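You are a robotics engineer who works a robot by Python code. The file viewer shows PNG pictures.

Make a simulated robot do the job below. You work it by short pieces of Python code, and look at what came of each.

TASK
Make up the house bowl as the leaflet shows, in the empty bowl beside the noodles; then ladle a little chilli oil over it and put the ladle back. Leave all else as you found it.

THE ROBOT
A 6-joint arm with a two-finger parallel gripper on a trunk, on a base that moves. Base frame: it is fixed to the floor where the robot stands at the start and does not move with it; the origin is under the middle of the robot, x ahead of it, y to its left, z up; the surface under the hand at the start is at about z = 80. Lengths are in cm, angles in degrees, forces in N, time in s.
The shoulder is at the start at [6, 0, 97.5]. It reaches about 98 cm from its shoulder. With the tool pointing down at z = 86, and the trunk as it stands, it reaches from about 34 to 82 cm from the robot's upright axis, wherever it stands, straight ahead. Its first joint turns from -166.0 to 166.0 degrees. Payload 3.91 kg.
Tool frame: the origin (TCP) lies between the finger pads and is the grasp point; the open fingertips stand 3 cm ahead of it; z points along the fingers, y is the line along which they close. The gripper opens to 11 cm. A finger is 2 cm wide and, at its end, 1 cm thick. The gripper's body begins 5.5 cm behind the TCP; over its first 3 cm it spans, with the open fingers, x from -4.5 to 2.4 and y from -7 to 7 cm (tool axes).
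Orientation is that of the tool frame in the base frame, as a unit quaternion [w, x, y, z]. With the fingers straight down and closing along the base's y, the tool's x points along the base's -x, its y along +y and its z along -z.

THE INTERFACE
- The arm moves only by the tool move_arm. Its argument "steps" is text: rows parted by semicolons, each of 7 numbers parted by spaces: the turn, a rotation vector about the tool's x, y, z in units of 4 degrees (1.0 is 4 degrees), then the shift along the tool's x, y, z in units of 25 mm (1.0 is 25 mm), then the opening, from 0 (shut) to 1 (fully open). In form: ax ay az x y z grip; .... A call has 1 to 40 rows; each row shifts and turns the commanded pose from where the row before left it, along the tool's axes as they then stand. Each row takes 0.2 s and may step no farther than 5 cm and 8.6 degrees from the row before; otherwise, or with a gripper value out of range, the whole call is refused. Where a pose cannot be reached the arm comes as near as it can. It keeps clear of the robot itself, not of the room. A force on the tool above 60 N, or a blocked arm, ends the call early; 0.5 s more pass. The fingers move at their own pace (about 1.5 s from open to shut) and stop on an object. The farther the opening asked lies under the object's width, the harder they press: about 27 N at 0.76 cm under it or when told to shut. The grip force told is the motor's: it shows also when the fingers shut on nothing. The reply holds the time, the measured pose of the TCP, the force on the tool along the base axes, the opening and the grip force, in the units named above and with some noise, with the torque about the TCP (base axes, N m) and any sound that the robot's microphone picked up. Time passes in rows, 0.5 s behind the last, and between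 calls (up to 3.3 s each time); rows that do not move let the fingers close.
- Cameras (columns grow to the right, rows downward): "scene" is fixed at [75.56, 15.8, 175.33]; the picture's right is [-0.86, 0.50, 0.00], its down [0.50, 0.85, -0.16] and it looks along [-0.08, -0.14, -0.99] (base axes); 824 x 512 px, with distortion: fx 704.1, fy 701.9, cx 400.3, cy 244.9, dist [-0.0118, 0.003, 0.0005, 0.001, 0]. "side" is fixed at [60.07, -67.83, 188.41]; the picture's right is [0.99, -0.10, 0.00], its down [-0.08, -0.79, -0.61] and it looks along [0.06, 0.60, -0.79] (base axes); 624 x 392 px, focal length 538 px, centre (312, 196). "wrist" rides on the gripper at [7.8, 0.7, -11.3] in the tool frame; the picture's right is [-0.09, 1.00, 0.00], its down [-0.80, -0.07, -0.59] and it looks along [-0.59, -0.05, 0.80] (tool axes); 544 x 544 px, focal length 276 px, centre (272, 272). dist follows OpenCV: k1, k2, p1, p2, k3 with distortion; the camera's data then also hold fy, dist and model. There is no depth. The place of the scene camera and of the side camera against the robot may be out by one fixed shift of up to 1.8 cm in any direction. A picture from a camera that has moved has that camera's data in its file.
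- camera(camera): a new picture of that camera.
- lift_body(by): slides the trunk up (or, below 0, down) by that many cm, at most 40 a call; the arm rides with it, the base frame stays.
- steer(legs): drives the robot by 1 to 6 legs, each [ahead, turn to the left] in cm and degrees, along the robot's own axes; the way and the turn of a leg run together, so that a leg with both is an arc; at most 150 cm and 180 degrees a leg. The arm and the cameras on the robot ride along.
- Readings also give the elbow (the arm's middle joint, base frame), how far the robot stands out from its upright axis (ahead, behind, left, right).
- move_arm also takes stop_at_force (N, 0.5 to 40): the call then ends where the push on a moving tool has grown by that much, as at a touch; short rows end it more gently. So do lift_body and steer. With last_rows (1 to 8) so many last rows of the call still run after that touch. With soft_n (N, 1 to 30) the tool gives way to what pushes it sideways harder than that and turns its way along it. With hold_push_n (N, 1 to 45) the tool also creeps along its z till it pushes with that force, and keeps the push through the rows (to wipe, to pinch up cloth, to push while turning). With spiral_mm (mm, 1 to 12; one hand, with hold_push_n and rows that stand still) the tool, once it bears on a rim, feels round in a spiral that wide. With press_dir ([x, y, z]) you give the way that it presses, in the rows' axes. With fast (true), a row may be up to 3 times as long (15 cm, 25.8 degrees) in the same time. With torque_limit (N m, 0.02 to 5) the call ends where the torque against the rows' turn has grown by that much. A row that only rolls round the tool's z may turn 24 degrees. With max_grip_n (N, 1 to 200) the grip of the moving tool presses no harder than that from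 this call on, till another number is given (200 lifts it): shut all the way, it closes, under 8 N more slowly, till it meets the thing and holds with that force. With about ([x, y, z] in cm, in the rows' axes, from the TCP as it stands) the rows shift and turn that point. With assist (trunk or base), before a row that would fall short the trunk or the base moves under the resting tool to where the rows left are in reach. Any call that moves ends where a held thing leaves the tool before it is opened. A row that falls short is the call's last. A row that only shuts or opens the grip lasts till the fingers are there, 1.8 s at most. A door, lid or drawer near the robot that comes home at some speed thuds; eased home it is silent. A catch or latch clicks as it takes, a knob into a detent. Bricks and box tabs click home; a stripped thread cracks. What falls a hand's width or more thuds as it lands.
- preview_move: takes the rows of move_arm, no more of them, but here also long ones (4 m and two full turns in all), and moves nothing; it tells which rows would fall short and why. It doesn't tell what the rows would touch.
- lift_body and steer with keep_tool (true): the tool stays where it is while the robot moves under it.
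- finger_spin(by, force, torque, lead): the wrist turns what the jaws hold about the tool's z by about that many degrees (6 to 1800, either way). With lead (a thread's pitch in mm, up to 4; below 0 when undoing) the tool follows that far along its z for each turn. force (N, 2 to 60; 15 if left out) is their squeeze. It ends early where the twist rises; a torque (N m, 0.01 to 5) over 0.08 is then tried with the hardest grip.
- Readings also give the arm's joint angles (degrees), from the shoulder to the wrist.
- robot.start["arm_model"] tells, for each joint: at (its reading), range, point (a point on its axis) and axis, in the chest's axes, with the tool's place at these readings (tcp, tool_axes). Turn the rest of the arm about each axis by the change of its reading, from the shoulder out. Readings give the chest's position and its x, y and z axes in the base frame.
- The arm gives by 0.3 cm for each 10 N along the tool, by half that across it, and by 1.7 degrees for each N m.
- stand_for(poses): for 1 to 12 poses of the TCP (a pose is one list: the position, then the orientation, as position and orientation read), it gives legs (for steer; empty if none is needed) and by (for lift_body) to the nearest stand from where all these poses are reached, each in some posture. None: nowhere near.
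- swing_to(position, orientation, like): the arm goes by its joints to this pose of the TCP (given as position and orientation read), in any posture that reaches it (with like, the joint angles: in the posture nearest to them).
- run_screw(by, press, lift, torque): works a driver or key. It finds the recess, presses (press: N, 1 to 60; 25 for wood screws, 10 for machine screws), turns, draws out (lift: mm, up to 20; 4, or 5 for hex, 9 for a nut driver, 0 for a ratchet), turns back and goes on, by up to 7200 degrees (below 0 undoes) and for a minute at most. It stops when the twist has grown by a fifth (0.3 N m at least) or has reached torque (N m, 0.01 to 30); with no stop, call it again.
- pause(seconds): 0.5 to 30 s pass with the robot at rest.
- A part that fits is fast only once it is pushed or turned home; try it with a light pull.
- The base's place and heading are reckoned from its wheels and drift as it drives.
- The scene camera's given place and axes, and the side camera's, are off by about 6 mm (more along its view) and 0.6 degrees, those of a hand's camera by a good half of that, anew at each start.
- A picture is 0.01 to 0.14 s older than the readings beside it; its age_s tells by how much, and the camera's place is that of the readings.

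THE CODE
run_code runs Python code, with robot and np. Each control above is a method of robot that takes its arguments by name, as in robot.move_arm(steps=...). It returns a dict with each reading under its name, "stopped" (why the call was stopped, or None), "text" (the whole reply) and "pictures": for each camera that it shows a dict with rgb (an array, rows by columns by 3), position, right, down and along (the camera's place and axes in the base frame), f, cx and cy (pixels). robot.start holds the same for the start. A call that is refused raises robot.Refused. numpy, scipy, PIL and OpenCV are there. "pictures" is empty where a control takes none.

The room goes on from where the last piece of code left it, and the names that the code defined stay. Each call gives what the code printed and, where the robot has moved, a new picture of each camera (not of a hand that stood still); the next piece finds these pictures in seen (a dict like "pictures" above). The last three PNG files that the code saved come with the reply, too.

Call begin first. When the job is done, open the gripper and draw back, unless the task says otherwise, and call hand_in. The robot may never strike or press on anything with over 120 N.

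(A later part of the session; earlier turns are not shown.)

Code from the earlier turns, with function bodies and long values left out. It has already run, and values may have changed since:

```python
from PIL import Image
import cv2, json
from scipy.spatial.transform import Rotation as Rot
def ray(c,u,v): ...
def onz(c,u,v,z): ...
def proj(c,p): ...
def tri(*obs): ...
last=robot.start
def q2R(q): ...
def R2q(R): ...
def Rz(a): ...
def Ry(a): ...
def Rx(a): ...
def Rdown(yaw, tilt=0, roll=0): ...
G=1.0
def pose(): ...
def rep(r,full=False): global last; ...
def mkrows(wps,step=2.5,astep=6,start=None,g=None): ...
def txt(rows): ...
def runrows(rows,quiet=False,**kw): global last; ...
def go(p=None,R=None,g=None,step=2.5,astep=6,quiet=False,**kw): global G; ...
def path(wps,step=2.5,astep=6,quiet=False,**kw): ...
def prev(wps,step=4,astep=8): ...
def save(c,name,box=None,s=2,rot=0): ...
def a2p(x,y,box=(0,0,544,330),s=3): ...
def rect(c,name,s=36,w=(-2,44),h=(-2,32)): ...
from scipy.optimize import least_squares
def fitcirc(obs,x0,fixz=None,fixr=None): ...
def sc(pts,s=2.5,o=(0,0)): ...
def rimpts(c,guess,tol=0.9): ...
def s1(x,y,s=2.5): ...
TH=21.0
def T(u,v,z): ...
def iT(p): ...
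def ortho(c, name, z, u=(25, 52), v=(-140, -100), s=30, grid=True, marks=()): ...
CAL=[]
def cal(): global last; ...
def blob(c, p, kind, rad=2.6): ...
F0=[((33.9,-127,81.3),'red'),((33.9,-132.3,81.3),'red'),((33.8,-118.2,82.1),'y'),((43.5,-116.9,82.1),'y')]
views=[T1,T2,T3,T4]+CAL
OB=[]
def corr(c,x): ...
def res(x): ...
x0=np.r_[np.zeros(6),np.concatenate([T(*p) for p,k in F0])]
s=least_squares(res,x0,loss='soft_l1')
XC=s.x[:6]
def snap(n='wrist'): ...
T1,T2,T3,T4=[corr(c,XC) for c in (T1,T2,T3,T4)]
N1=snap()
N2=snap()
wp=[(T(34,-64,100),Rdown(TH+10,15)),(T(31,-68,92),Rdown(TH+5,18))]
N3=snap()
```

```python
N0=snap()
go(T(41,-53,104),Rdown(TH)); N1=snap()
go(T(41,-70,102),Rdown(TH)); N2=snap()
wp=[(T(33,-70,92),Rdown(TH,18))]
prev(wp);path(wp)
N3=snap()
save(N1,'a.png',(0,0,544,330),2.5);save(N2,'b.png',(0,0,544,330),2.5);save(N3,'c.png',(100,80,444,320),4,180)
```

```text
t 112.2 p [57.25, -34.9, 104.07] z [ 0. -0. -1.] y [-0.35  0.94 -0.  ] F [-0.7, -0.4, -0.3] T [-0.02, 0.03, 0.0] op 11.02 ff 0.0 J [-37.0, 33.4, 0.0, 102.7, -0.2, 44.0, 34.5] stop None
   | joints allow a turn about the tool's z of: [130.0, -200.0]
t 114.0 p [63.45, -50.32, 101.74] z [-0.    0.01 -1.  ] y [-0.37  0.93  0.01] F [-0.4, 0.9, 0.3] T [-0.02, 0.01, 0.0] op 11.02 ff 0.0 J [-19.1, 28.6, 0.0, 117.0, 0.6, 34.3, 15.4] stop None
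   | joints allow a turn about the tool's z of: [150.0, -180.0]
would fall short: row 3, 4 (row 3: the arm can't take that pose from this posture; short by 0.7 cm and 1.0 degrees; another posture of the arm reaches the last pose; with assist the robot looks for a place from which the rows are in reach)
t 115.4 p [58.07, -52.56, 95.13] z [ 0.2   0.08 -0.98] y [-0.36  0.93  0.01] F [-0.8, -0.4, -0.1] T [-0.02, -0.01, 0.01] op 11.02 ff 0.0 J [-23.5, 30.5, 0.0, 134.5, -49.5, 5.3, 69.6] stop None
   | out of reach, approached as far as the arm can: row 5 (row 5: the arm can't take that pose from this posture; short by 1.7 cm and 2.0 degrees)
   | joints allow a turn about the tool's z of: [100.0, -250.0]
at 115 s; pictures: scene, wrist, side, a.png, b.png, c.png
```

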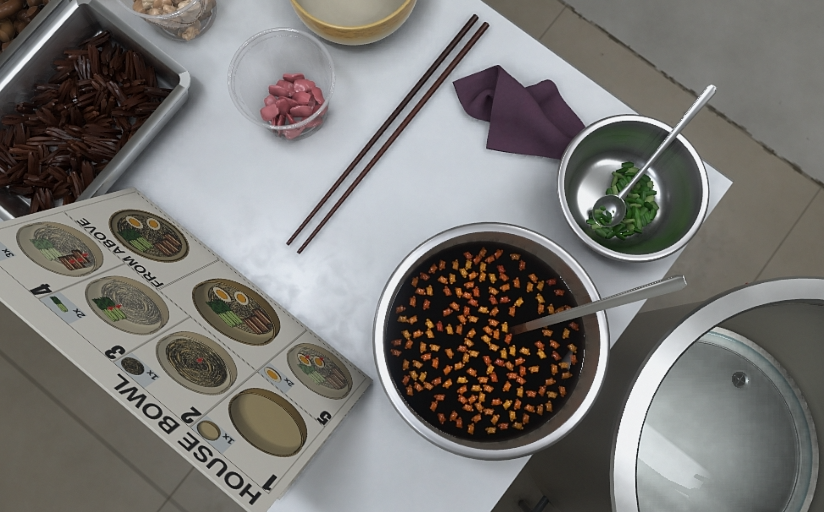

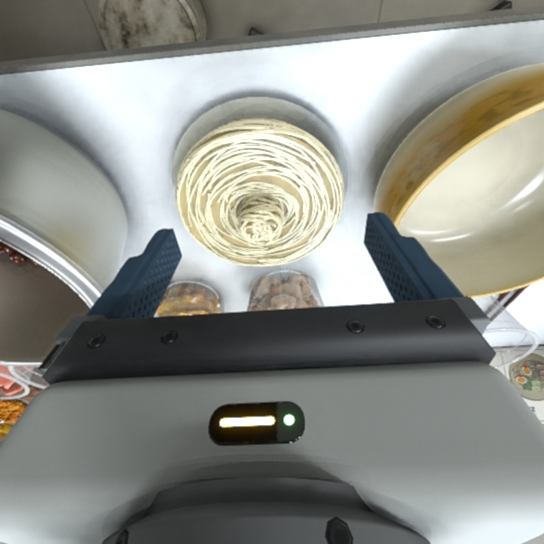

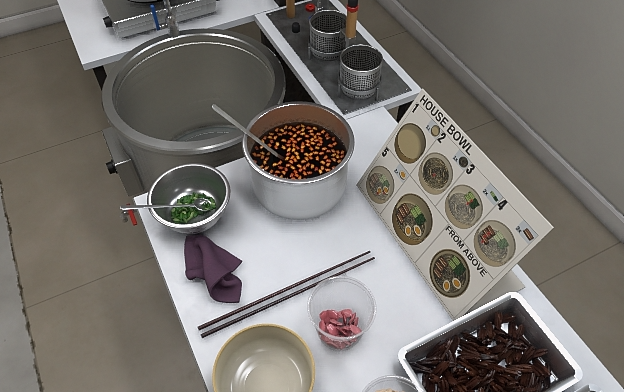

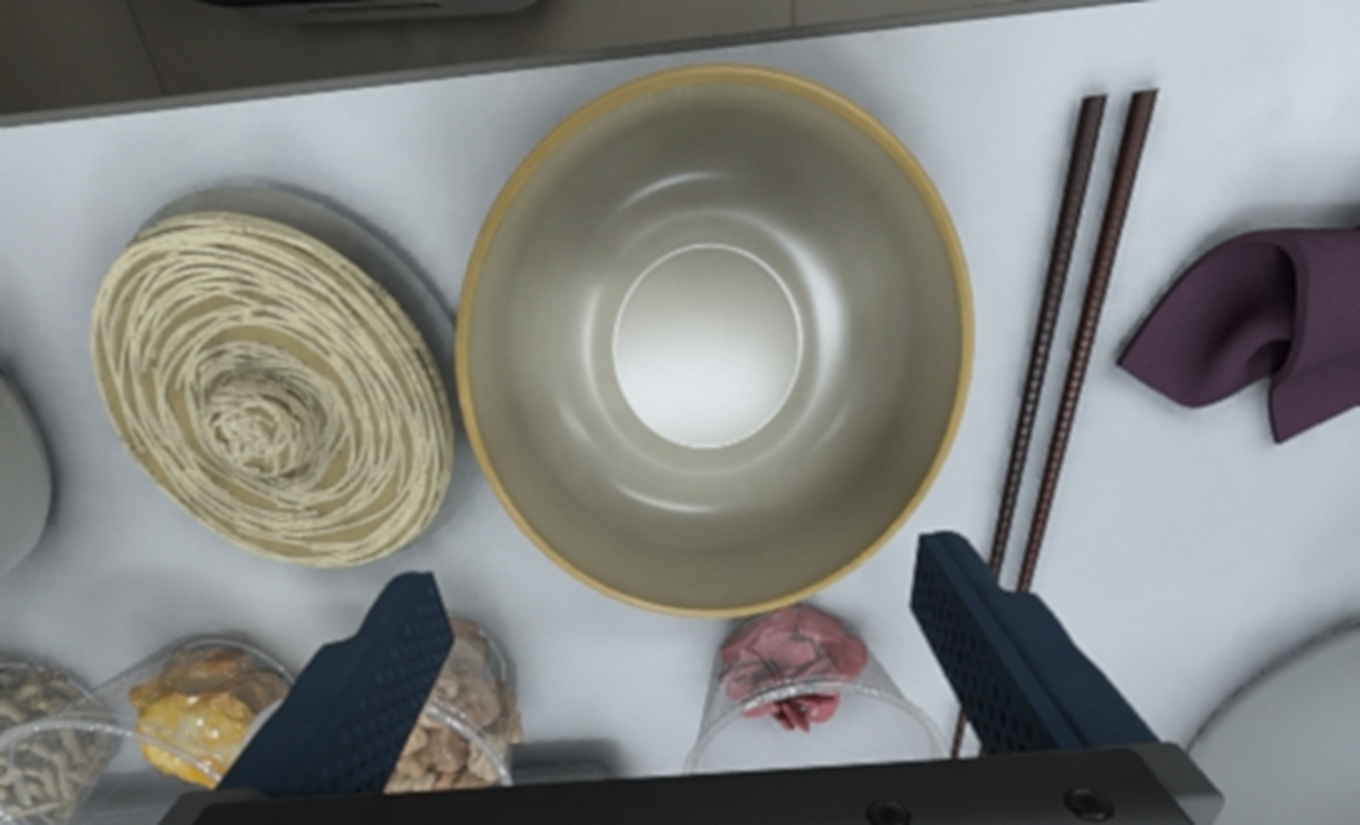

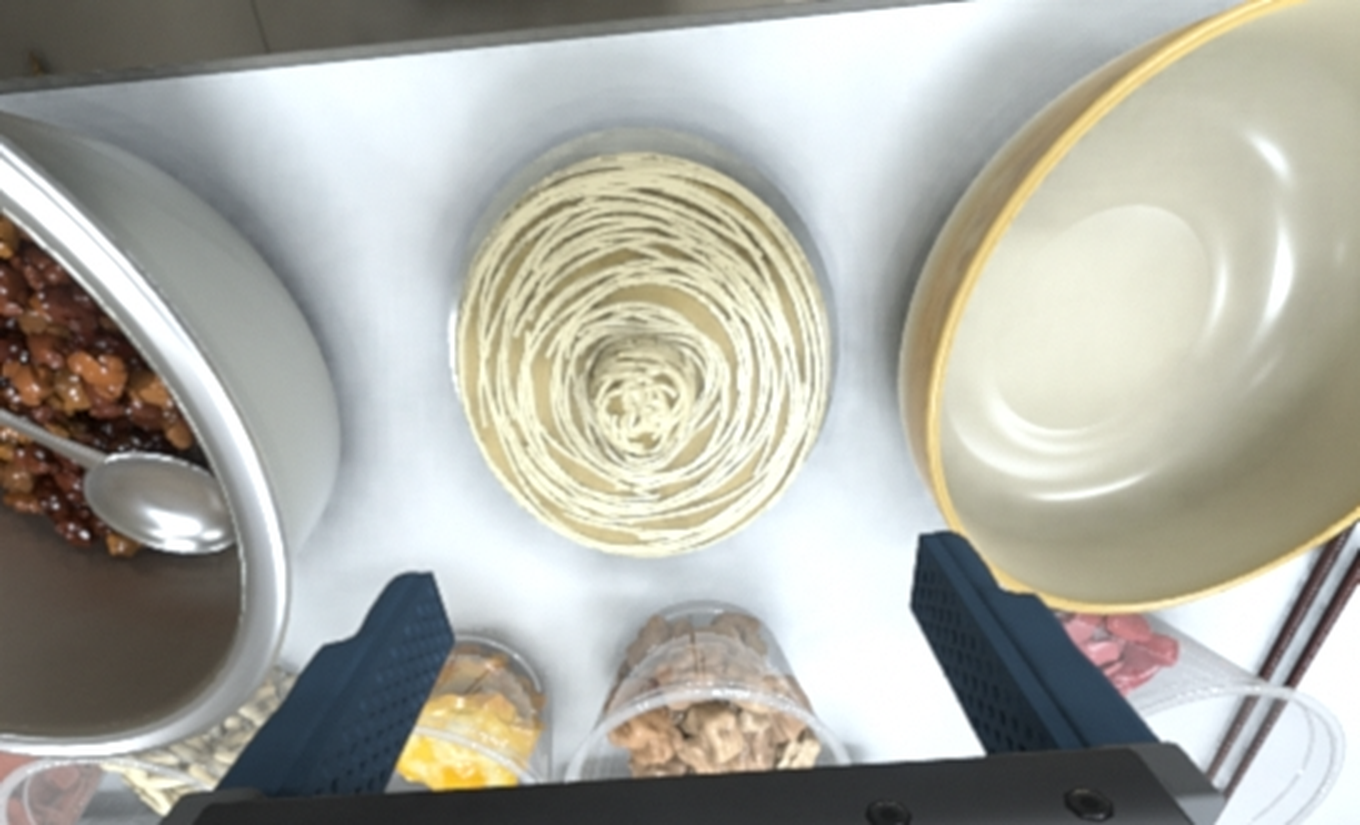

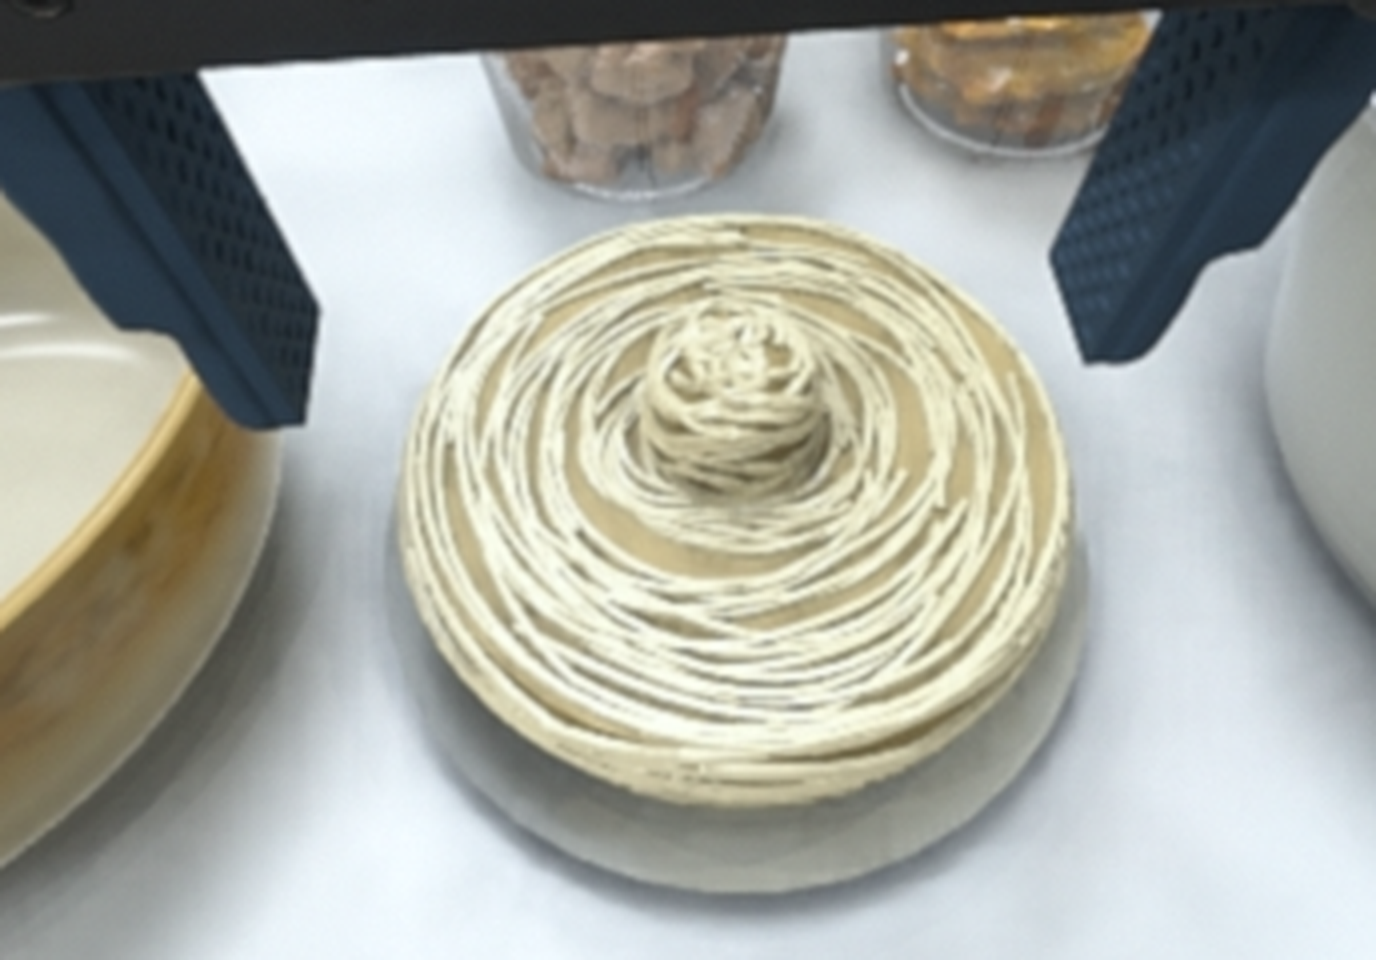

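```python
def safe(wps,step=2.5,astep=6,quiet=False,**kw):
    rows=mkrows(wps,step,astep)
    pr=rows if len(rows)<=40 else mkrows(wps,step*3,astep*3)
    t=robot.preview_move(steps=txt(pr))['text']
    if not t.startswith('every row is in reach'):
        print('PREVIEW:',t); raise RuntimeError('not in reach')
    r=runrows(rows,quiet=quiet,**kw)
    if r['stopped'] and 'stop_at_force' not in kw: raise RuntimeError('stopped')
    return r
safe([(T(40,-70,103),Rdown(TH))],step=1.5,astep=3)
rep(robot.lift_body(by=-10,keep_tool=True))
x=np.array([55.5,-33.1,88.2,9.3])
obs=[(c,rimpts(c,x,1.2)) for c in (N0,N1,N2)]
print([len(o[1]) for o in obs]); bowl,e=fitcirc(obs,x);print(bowl,iT(bowl[:3]),e)
c3=lambda x,y:(444-x/4-0.5,320-y/4-0.5)
nest,e=fitcirc([(N1,sc([(92,340),(220,211),(452,450),(330,567),(380,290),(170,500)])),(N2,sc([(455,350),(831,350),(640,152),(650,556)])),(N3,[c3(*p) for p in [(400,500),(1073,490),(740,213),(500,315),(980,315)]]),(N0,[(255.5,143),(352,143),(303,90),(303,194.5)])],[62,-51,83,7.5])
print(nest,iT(nest[:3]),e)
k=tri((N1,*s1(250,432)),(N2,*s1(641,410)),(N3,*c3(733,350)),(N0,304.5,152.5));print(k,iT(k[0]))
print('knob base front',iT(onz(N3,*c3(735,500),83.7)),iT(onz(N3,*c3(640,420),84.5)),iT(onz(N3,*c3(828,420),84.5)))
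print('plate',fitcirc([(N3,[c3(*p) for p in [(740,893),(390,580),(1088,590),(500,815),(990,795)]]),(N1,sc([(260,186),(170,205),(400,265)])),(N2,sc([(640,128),(520,180),(770,185)]))],[62,-51,81,7.5]))
```

```text
t 117.3 p [62.65, -51.03, 103.0] z [ 0. -0. -1.] y [-0.36  0.93 -0.  ] F [0.4, 0.1, 1.1] T [0.04, 0.0, 0.02] op 11.02 ff 0.1 J [-19.3, 26.2, 0.0, 118.8, -0.4, 35.0, 16.8] stop None
   | joints allow a turn about the tool's z of: [150.0, -190.0]
t 119.3 p [62.6, -51.03, 103.05] z [ 0. -0. -1.] y [-0.36  0.93 -0.  ] F [0.2, -0.4, -0.3] T [-0.02, -0.02, 0.0] op 11.02 ff 0.1 J [-19.3, 16.4, 0.0, 114.7, -0.3, 48.9, 16.7] stop None
[174, 123, 135]
[ 56.03 -33.56  88.26   9.37] [ 40.28 -51.41  88.26] 0.11060628761901065
[ 63.13 -51.65  83.49   7.56] [ 40.43 -70.84  83.49] 0.14934670565275704
(array([ 63.2 , -51.63,  86.42]), array([0.2 , 0.06, 0.22, 0.15])) [ 40.5  -70.85  86.42]
knob base front [ 38.84 -70.77  83.7 ] [ 40.58 -68.82  84.5 ] [ 40.16 -73.    84.5 ]
plate (array([ 63.11, -51.7 ,  81.  ,   8.28]), np.float64(0.08550339595157835))
at 119 s; pictures: scene, wrist, side
```

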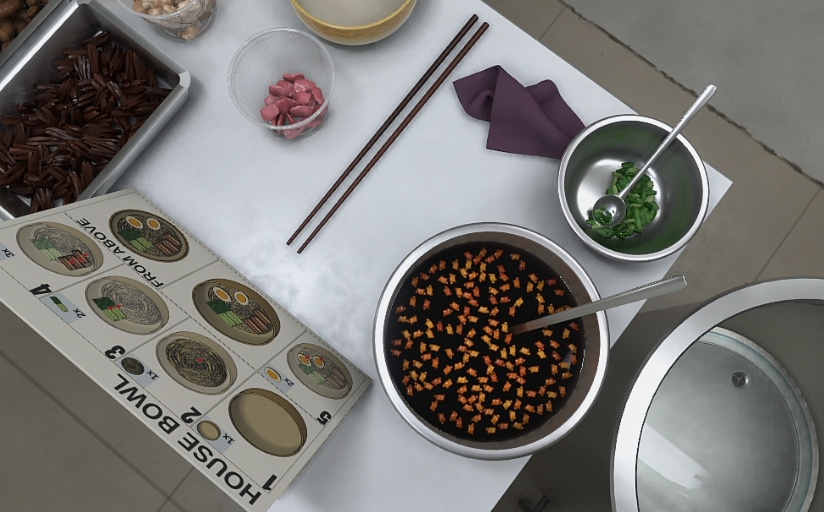

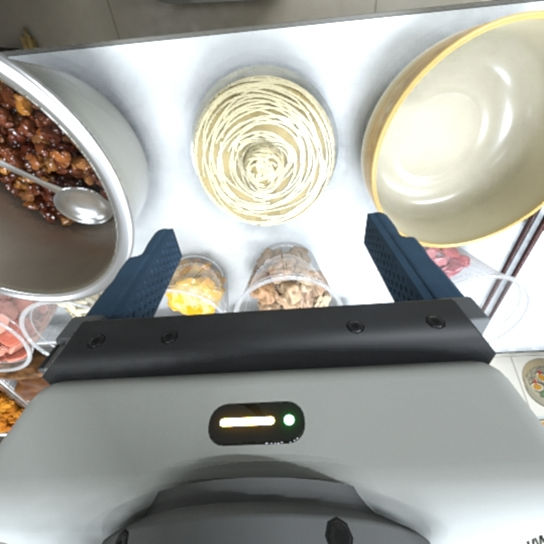

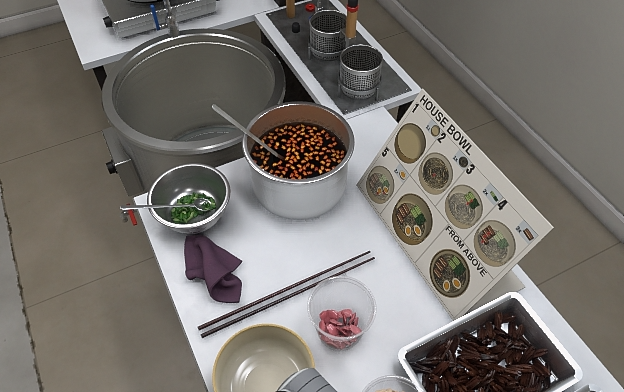

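```python
def grip(g,n=1,**kw):
    global G
    G=g
    return runrows([[0,0,0,0,0,0,g]]*n,**kw)
def overlay(c,name,pts,box=(120,120,424,340),s=4):
    im=np.array(Image.fromarray(c['rgb']).crop(box).resize(((box[2]-box[0])*s,(box[3]-box[1])*s),Image.LANCZOS))
    for p in pts:
        u,v=proj(c,p); cv2.circle(im,(int((u+.5-box[0])*s),int((v+.5-box[1])*s)),3,(255,0,0),-1)
    Image.fromarray(im).save(name)
def fpts():
    p,R=pose(); w=last['opening']/2
    return [p+R@np.array([x,sg*(w+t),z]) for sg in(-1,1) for x,t,z in [(1,0,3),(-1,0,3),(1,1,3),(1,0,0),(-1,0,0),(1,2,0)]]
grip(0.5);robot.pause(seconds=0.5);grip(0.5); overlay(snap(),'a.png',fpts())
grip(0.1);grip(0.1); overlay(snap(),'b.png',fpts())
grip(0.6)
```

```text
t 120.4 p [62.62, -51.01, 103.0] z [ 0. -0. -1.] y [-0.36  0.93 -0.  ] F [-0.2, 0.0, 0.6] T [-0.03, 0.01, -0.01] op 5.56 ff 0.1 J [-19.3, 16.5, 0.0, 114.6, -0.3, 48.9, 16.7] stop None
   | mean force: [0.04, 0.13, -0.23]
   | joints allow a turn about the tool's z of: [150.0, -190.0]
t 121.2 p [62.62, -51.02, 102.99] z [ 0. -0. -1.] y [-0.36  0.93 -0.  ] F [-0.4, 0.7, -0.5] T [0.03, 0.0, 0.02] op 5.56 ff 0.1 J [-19.3, 16.5, 0.0, 114.6, -0.3, 48.9, 16.7] stop None
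   | mean force: [0.28, 0.25, -0.11]
   | joints allow a turn about the tool's z of: [150.0, -190.0]
t 122.2 p [62.64, -51.0, 102.95] z [ 0. -0. -1.] y [-0.36  0.93 -0.  ] F [0.8, -0.3, -0.3] T [0.01, -0.01, 0.02] op 1.06 ff 0.0 J [-19.3, 16.6, 0.0, 114.6, -0.3, 48.8, 16.7] stop None
   | mean force: [0.24, 0.01, -0.3]
   | joints allow a turn about the tool's z of: [150.0, -190.0]
t 122.5 p [62.64, -51.01, 102.95] z [ 0. -0. -1.] y [-0.36  0.93 -0.  ] F [-0.6, -0.9, -0.1] T [-0.01, -0.01, 0.01] op 1.06 ff 0.0 J [-19.3, 16.6, 0.0, 114.6, -0.3, 48.8, 16.7] stop None
   | mean force: [-0.93, 0.25, 0.3]
   | joints allow a turn about the tool's z of: [150.0, -190.0]
t 123.7 p [62.63, -51.04, 102.96] z [ 0. -0. -1.] y [-0.36  0.93 -0.  ] F [0.5, -0.4, -0.4] T [0.0, -0.02, 0.02] op 6.61 ff 0.0 J [-19.3, 16.5, 0.0, 114.6, -0.3, 48.9, 16.7] stop None
   | mean force: [-0.18, 0.0, -0.13]
   | joints allow a turn about the tool's z of: [150.0, -190.0]
at 124 s; pictures: scene, wrist, side, a.png, b.png
```

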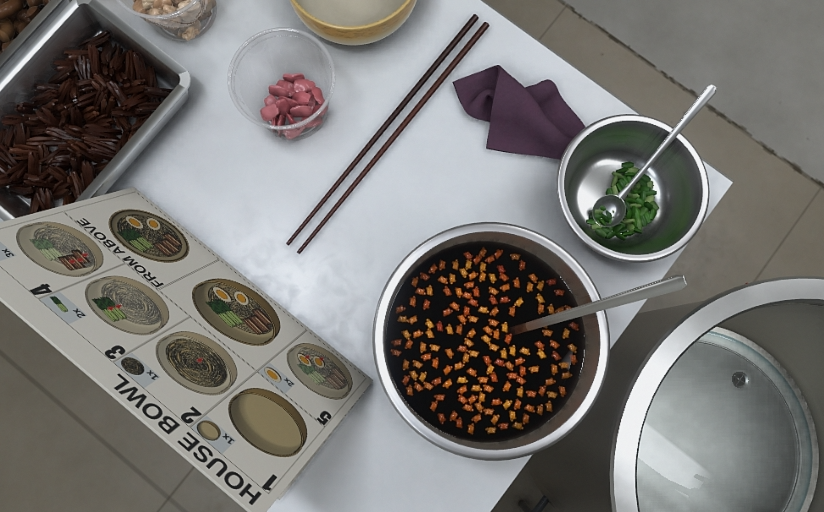

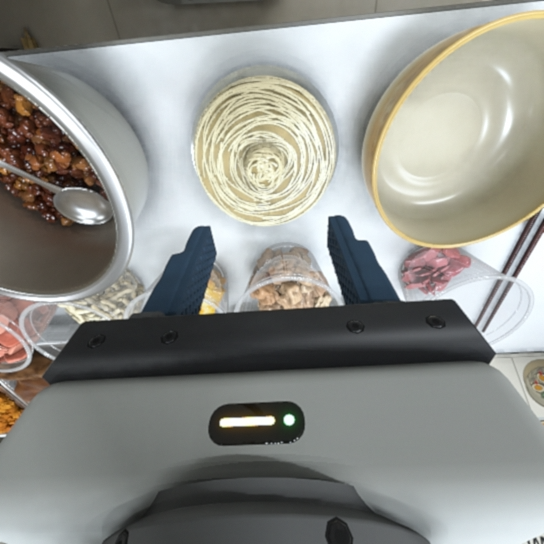

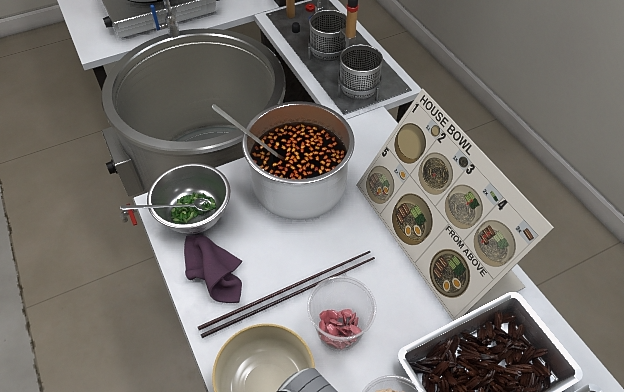

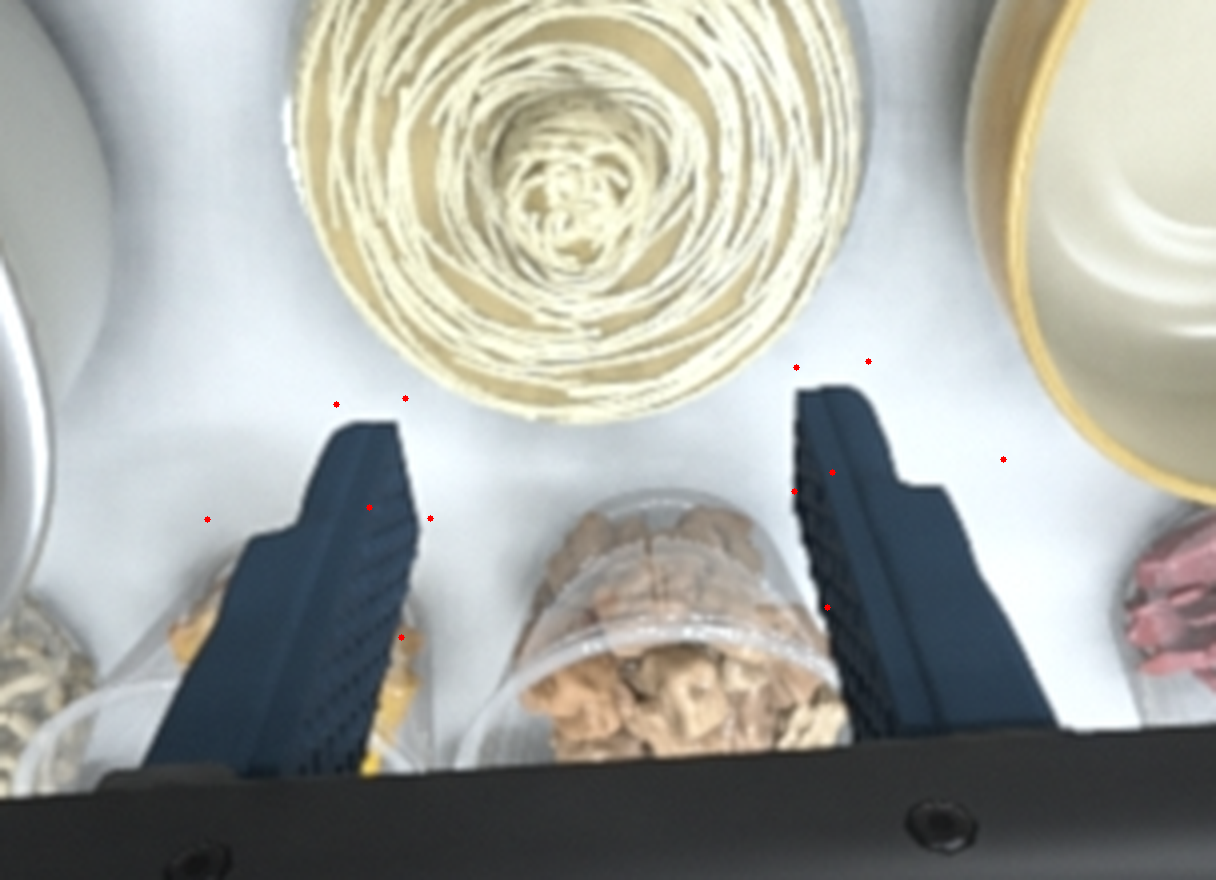

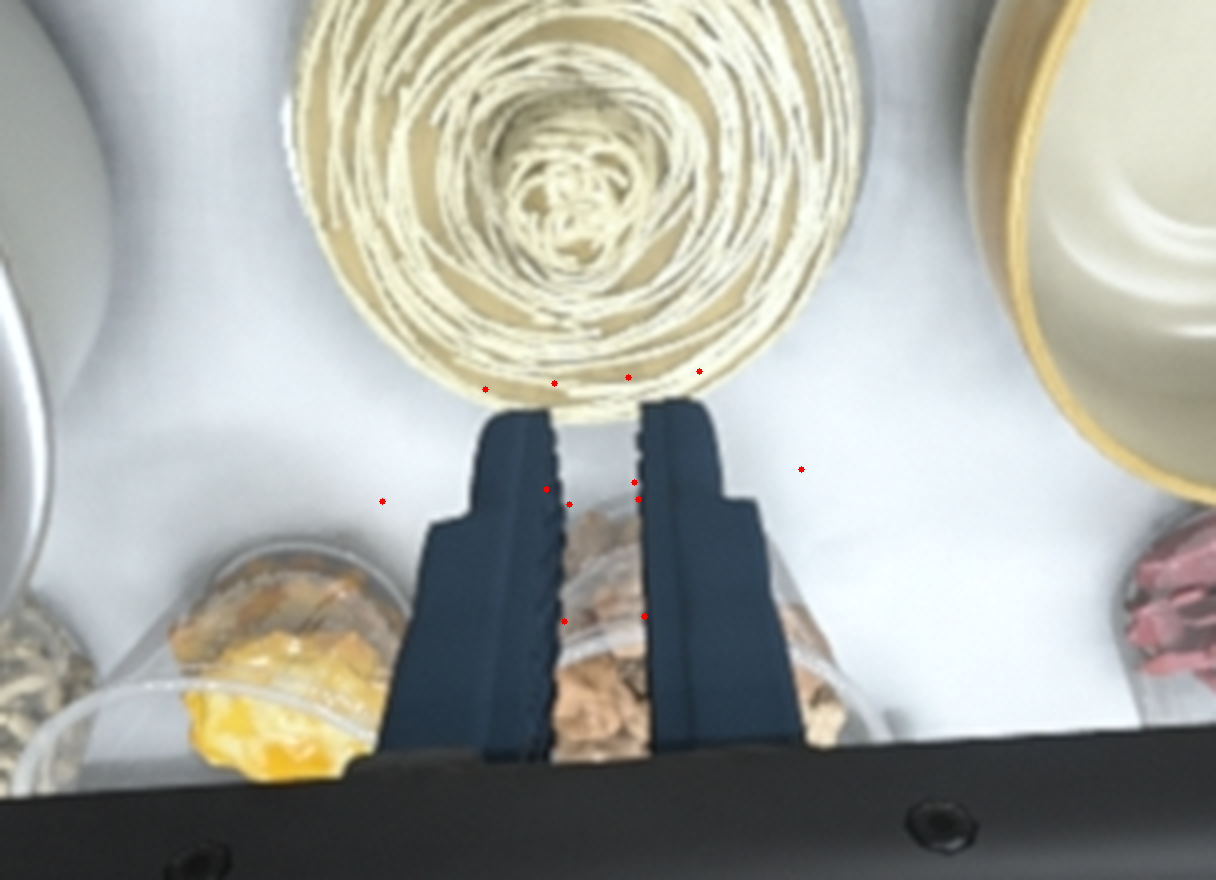

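```python
pot2,e=fitcirc([(N0,[(35,130),(110,56),(180,96),(224,180),(205,226),(150,241),(70,200)]),(N2,sc([(0,140),(130,270),(240,440),(290,600),(230,715),(100,756)]))],[69,-72,93,11])
print(iT(pot2[:3]),pot2[3],e)
nu,nv=40.46,-70.85
safe([(T(nu,nv,92),Rdown(TH))],step=2)
r=safe([(T(nu,nv,87.3),Rdown(TH))],step=0.6,stop_at_force=4)
print(iT(last['position']))
```

```text
[ 38.76 -92.8   93.35] 11.035356747076657 0.26222488308637293
t 125.4 p [63.15, -51.72, 92.08] z [ 0.   -0.01 -1.  ] y [-0.36  0.93 -0.01] F [-0.6, 0.0, -0.6] T [0.02, 0.01, 0.01] op 6.61 ff 0.0 J [-18.3, 27.6, 0.0, 118.9, -0.5, 33.5, 15.8] stop None
   | joints allow a turn about the tool's z of: [150.0, -180.0]
t 128.2 p [63.16, -51.54, 87.17] z [ 0.  0. -1.] y [-0.36  0.93  0.  ] F [0.0, 0.1, -0.2] T [-0.05, 0.02, 0.0] op 6.62 ff 0.1 J [-18.3, 33.5, 0.0, 119.3, 0.2, 27.1, 15.3] stop stopped in row 8: the force on the tool changed by as much as was asked; the commanded pose now lies on the row's line, as far along as the tool got
   | joints allow a turn about the tool's z of: [150.0, -180.0]
   | stopped in row 8: the force on the tool changed by as much as was asked; the commanded pose now lies on the row's line, as far along as the tool got
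[ 40.49 -70.75  87.17]
at 128 s; pictures: scene, wrist, side
```

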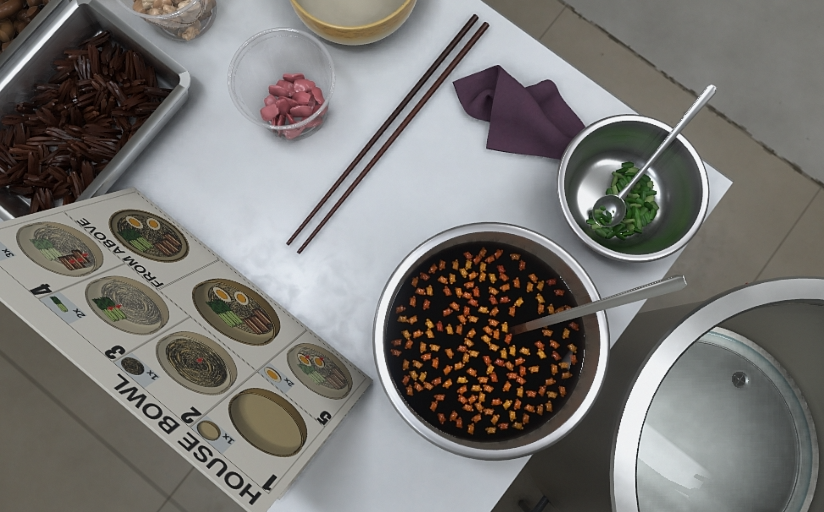

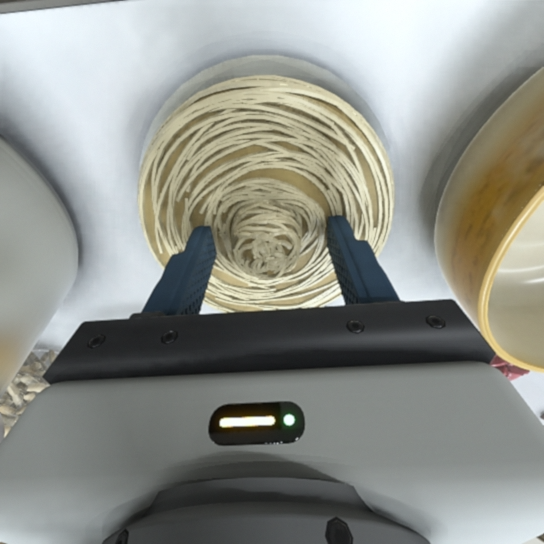

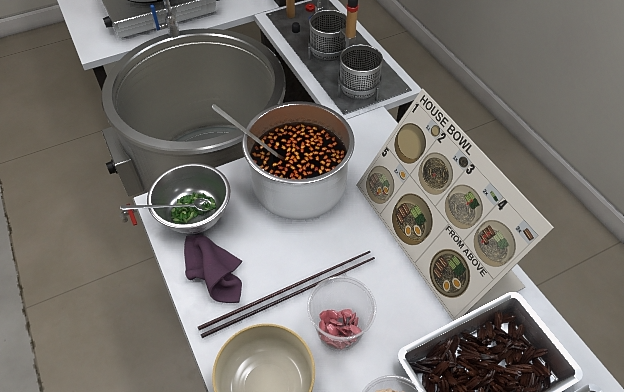

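```python
def wait(s=0.5,quiet=True):
    global last
    r=robot.pause(seconds=s); last=r
    if not quiet: rep(r)
    return r
wait(); 
safe([(T(nu,nv,87.4),Rdown(TH))],step=0.6)
f0=wait(1.5,False)
grip(0,max_grip_n=12); wait(0.7,False)
safe([(T(nu,nv,90),Rdown(TH))],step=0.5)
f1=wait(1.5,False)
```

```text
t 129.2 p [63.05, -51.56, 87.45] z [-0.  0. -1.] y [-0.36  0.93  0.  ] F [-0.6, 0.2, 0.3] T [0.0, 0.01, 0.01] op 6.61 ff 0.1 J [-18.3, 33.2, 0.0, 119.5, 0.3, 27.2, 15.1] stop None
   | joints allow a turn about the tool's z of: [150.0, -180.0]
t 130.7 p [63.06, -51.55, 87.44] z [-0.  0. -1.] y [-0.36  0.93  0.  ] F [0.7, 0.5, 0.4] T [0.02, -0.01, -0.01] op 6.61 ff 0.0 J [-18.3, 33.2, 0.0, 119.5, 0.3, 27.2, 15.1] stop None
   | mean force: [0.14, -0.08, -0.02]
t 132.7 p [63.07, -51.61, 87.42] z [-0.  0. -1.] y [-0.36  0.93  0.  ] F [-0.2, -1.0, 1.1] T [-0.01, 0.0, -0.02] op 4.11 ff 10.5 J [-18.2, 33.3, 0.0, 119.5, 0.4, 27.2, 15.0] stop None
   | mean force: [0.1, -0.01, -0.04]
   | joints allow a turn about the tool's z of: [150.0, -180.0]
t 133.4 p [63.07, -51.61, 87.42] z [-0.  0. -1.] y [-0.36  0.93  0.  ] F [0.9, -0.1, 0.8] T [0.02, 0.01, 0.01] op 4.11 ff 10.5 J [-18.2, 33.3, 0.0, 119.5, 0.4, 27.2, 15.0] stop None
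   | mean force: [-0.2, -0.17, 0.62]
t 134.9 p [63.13, -51.84, 90.03] z [-0.  0. -1.] y [-0.36  0.93  0.  ] F [-0.5, 0.5, -2.6] T [-0.02, -0.01, 0.0] op 4.11 ff 10.1 J [-18.0, 30.1, 0.0, 119.3, 0.3, 30.6, 14.9] stop None
   | joints allow a turn about the tool's z of: [150.0, -180.0]
t 136.4 p [63.14, -51.82, 89.99] z [-0.  0. -1.] y [-0.36  0.93  0.  ] F [-0.1, 0.0, -3.0] T [-0.01, 0.01, -0.01] op 4.11 ff 10.7 J [-18.0, 30.1, 0.0, 119.3, 0.3, 30.6, 14.9] stop None
   | mean force: [-0.13, 0.18, -2.87]
at 136 s; pictures: scene, wrist, side
```

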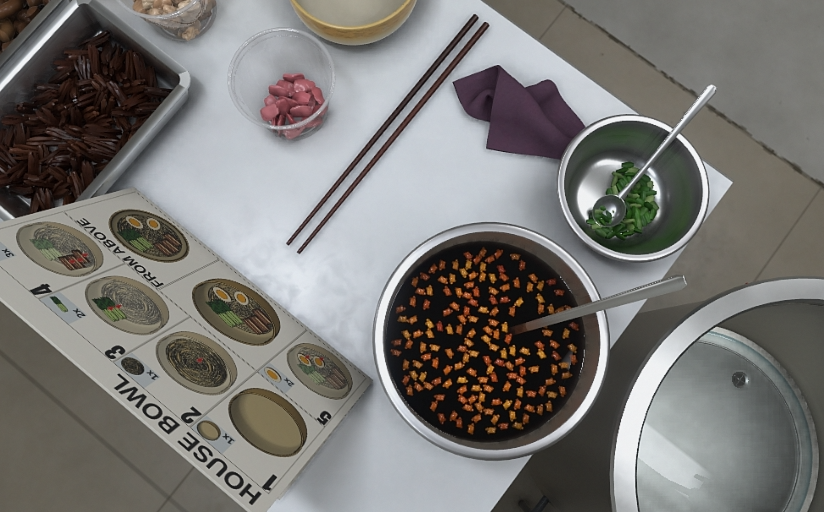

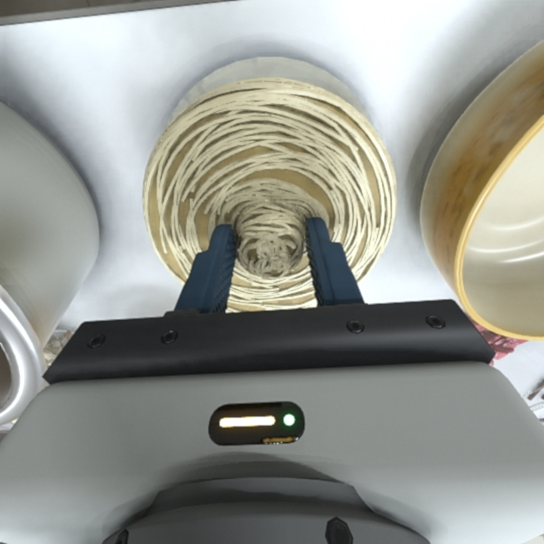

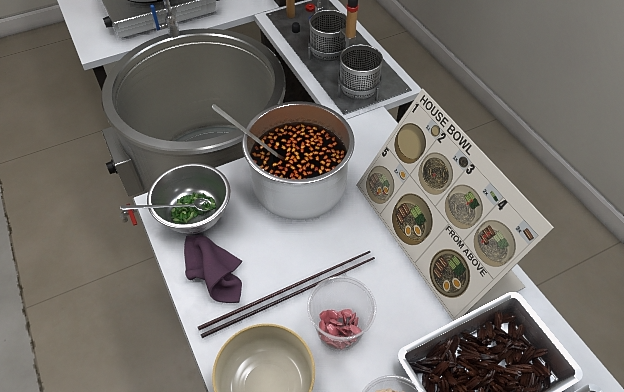

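```python
bu,bv=iT(bowl[:3])[:2]
grip(0,max_grip_n=16,quiet=True)
safe([(T(nu,nv,98.5),Rdown(TH))],step=1.2)
safe([(T(bu,bv,98.5),Rdown(TH))],step=1.5)
wait()
safe([(T(bu,bv,94),Rdown(TH))],step=1)
wait(1,False)
c=snap(); ortho(c,'a.png',88.26,u=(bu-12,bu+12),v=(bv-12,bv+12),marks=[(bu,bv)]+[(bu+9.37*np.cos(a),bv+9.37*np.sin(a)) for a in np.arange(0,6.28,0.5)]+[(bu+7.56*np.cos(a),bv+7.56*np.sin(a)) for a in np.arange(0,6.28,0.5)]);
```

```text
t 139.0 p [63.1, -51.59, 98.44] z [-0.  0. -1.] y [-0.36  0.93  0.  ] F [-0.4, 0.7, -3.9] T [0.03, 0.03, 0.04] op 4.11 ff 15.8 J [-18.3, 20.8, 0.0, 116.8, 0.2, 42.4, 15.3] stop None
   | joints allow a turn about the tool's z of: [150.0, -180.0]
t 142.0 p [56.26, -33.32, 98.18] z [-0.  0. -1.] y [-0.36  0.93  0.  ] F [-0.7, -0.4, -3.3] T [0.03, 0.01, 0.03] op 4.11 ff 15.6 J [-38.6, 30.6, 0.0, 100.3, 0.1, 49.2, 35.7] stop None
   | joints allow a turn about the tool's z of: [130.0, -200.0]
t 143.9 p [56.05, -33.72, 93.95] z [-0. -0. -1.] y [-0.36  0.93 -0.  ] F [0.9, 0.3, -1.8] T [0.01, -0.02, -0.02] op 4.11 ff 15.6 J [-38.6, 33.9, 0.0, 102.5, 0.1, 43.8, 35.7] stop None
   | joints allow a turn about the tool's z of: [130.0, -200.0]
t 144.9 p [56.07, -33.75, 93.91] z [-0. -0. -1.] y [-0.36  0.93  0.  ] F [-0.1, 0.3, -3.5] T [0.01, 0.0, -0.01] op 4.11 ff 15.6 J [-38.6, 33.9, 0.0, 102.6, 0.1, 43.7, 35.6] stop None
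   | mean force: [0.25, 0.21, -2.86]
at 145 s; pictures: scene, wrist, side, a.png
```

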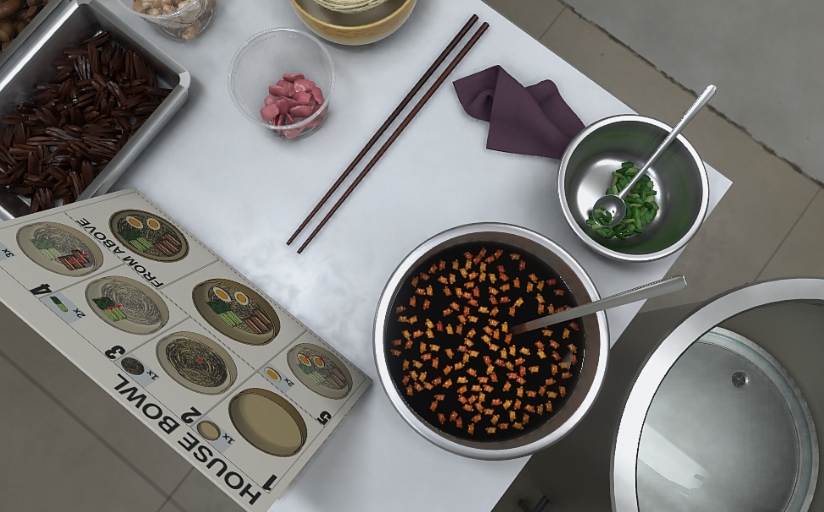

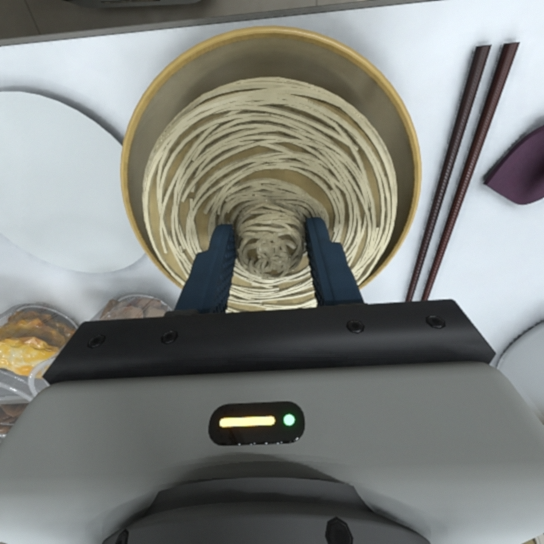

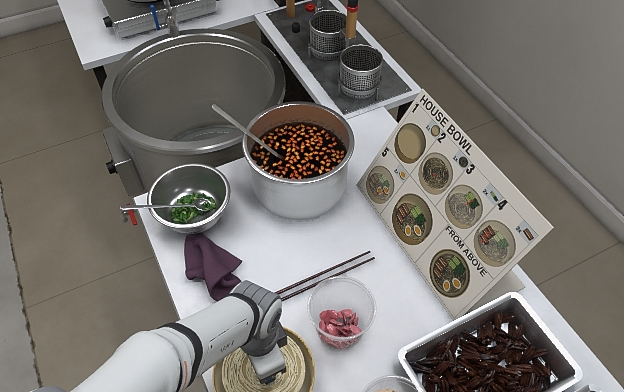

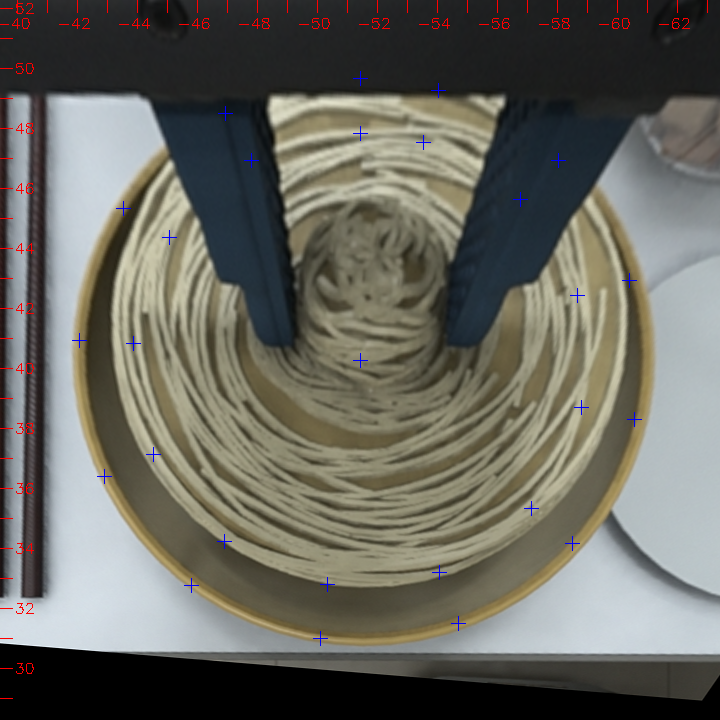

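```python
safe([(T(bu,bv-0.1,90.5),Rdown(TH))],step=0.7,stop_at_force=3)
wait()
safe([(T(bu,bv-0.1,86.5),Rdown(TH))],step=0.25,stop_at_force=2.5)
wait(1,False); print(iT(last['position']))
```

```text
t 146.7 p [55.86, -33.64, 90.68] z [ 0.01 -0.01 -1.  ] y [-0.36  0.93 -0.01] F [-0.3, 0.1, -2.4] T [0.01, 0.0, 0.05] op 4.11 ff 15.4 J [-38.9, 37.1, 0.0, 103.2, -0.7, 39.8, 36.5] stop None
   | joints allow a turn about the tool's z of: [130.0, -210.0]
t 150.6 p [56.13, -33.6, 87.52] z [ 0.  0. -1.] y [-0.36  0.93  0.  ] F [0.2, 0.3, -2.7] T [0.03, 0.01, 0.0] op 4.11 ff 16.0 J [-38.6, 40.4, 0.0, 103.2, -0.1, 36.1, 35.8] stop stopped in row 14: the force on the tool changed by as much as was asked; the commanded pose now lies on the row's line, as far along as the tool got
   | joints allow a turn about the tool's z of: [130.0, -200.0]
   | stopped in row 14: the force on the tool changed by as much as was asked; the commanded pose now lies on the row's line, as far along as the tool got
t 151.6 p [56.14, -33.61, 87.52] z [ 0.  0. -1.] y [-0.36  0.93  0.  ] F [0.3, 0.1, -2.2] T [0.03, 0.01, 0.03] op 4.11 ff 15.2 J [-38.6, 40.4, 0.0, 103.2, -0.1, 36.2, 35.8] stop None
   | mean force: [-0.06, 0.12, -2.46]
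[ 40.37 -51.5   87.52]
at 152 s; pictures: scene, wrist, side
```

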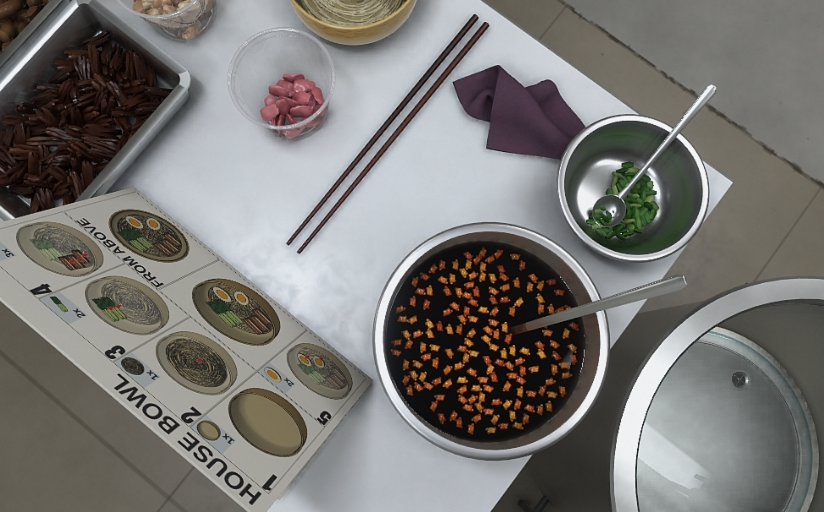

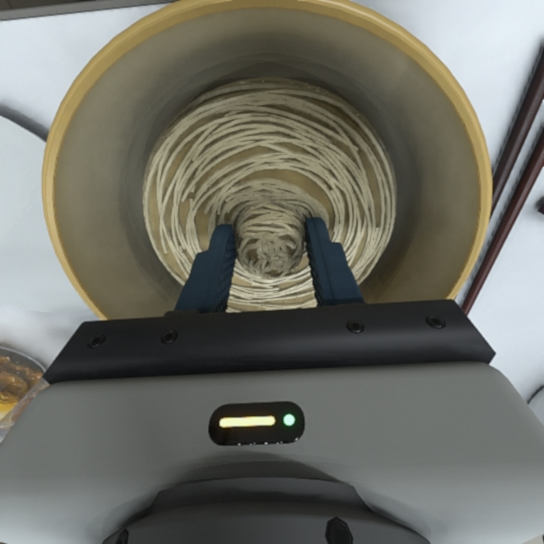

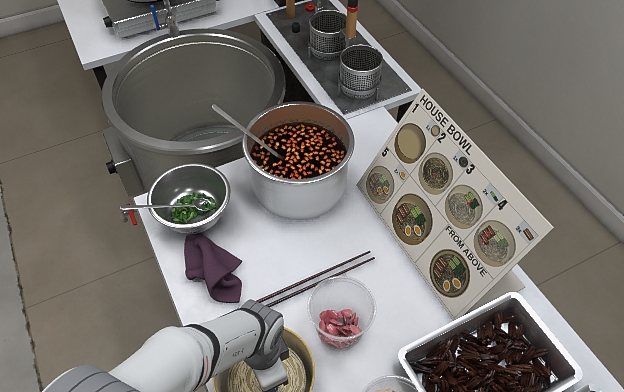

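```python
runrows([[0,0,0,0,0,0.12/2.5,0]]); wait(1,False)
grip(0.55); 
safe([(T(bu,bv,96),Rdown(TH))],step=1.2)
safe([(T(bu+2,bv-0.7,101),Rdown(TH))],step=2); wait()
c=snap(); ortho(c,'a.png',84,u=(bu-12,bu+12),v=(bv-12,bv+12),s=40,marks=[(bu,bv)]+[(bu+7.56*np.cos(a),bv+7.56*np.sin(a)) for a in np.arange(0,6.28,0.5)]);
print(iT(fitcirc([(c,rimpts(c,bowl,1.0))],bowl,fixz=88.26)[0][:3]))
```

```text
t 152.1 p [56.13, -33.62, 87.51] z [ 0.  0. -1.] y [-0.36  0.93  0.  ] F [1.4, 0.5, 0.6] T [0.12, 0.08, -0.04] op 4.11 ff 15.9 J [-38.6, 40.4, 0.0, 103.3, -0.1, 36.0, 35.7] stop None
   | joints allow a turn about the tool's z of: [130.0, -200.0]
t 153.1 p [56.16, -33.7, 87.74] z [ 0.  0. -1.] y [-0.36  0.93  0.  ] F [0.6, 0.7, 0.7] T [0.14, 0.06, -0.05] op 4.11 ff 16.0 J [-38.6, 40.4, 0.0, 103.4, 0.0, 36.0, 35.7] stop None
   | mean force: [0.79, 0.87, 0.33]
t 153.9 p [55.95, -33.58, 87.55] z [ 0.  0. -1.] y [-0.36  0.93  0.  ] F [-0.2, 0.6, -0.4] T [-0.01, -0.01, -0.03] op 6.08 ff 0.0 J [-38.6, 40.4, 0.0, 103.4, 0.0, 35.9, 35.8] stop None
   | mean force: [0.41, 0.24, 0.22]
   | joints allow a turn about the tool's z of: [130.0, -200.0]
t 156.0 p [56.18, -33.39, 95.87] z [-0. -0. -1.] y [-0.36  0.93 -0.  ] F [-0.2, -0.8, 0.7] T [0.01, 0.0, -0.01] op 6.08 ff 0.0 J [-38.7, 32.5, 0.0, 101.2, 0.0, 46.4, 35.8] stop None
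   | joints allow a turn about the tool's z of: [130.0, -200.0]
t 156.9 p [58.26, -33.43, 101.02] z [-0. -0. -1.] y [-0.36  0.93  0.  ] F [0.3, 0.5, 0.4] T [0.0, -0.01, -0.01] op 6.08 ff 0.1 J [-36.8, 29.8, 0.0, 96.7, 0.0, 53.7, 33.9] stop None
   | joints allow a turn about the tool's z of: [140.0, -200.0]
[ 40.31 -51.43  88.29]
at 157 s; pictures: scene, wrist, side, a.png
```

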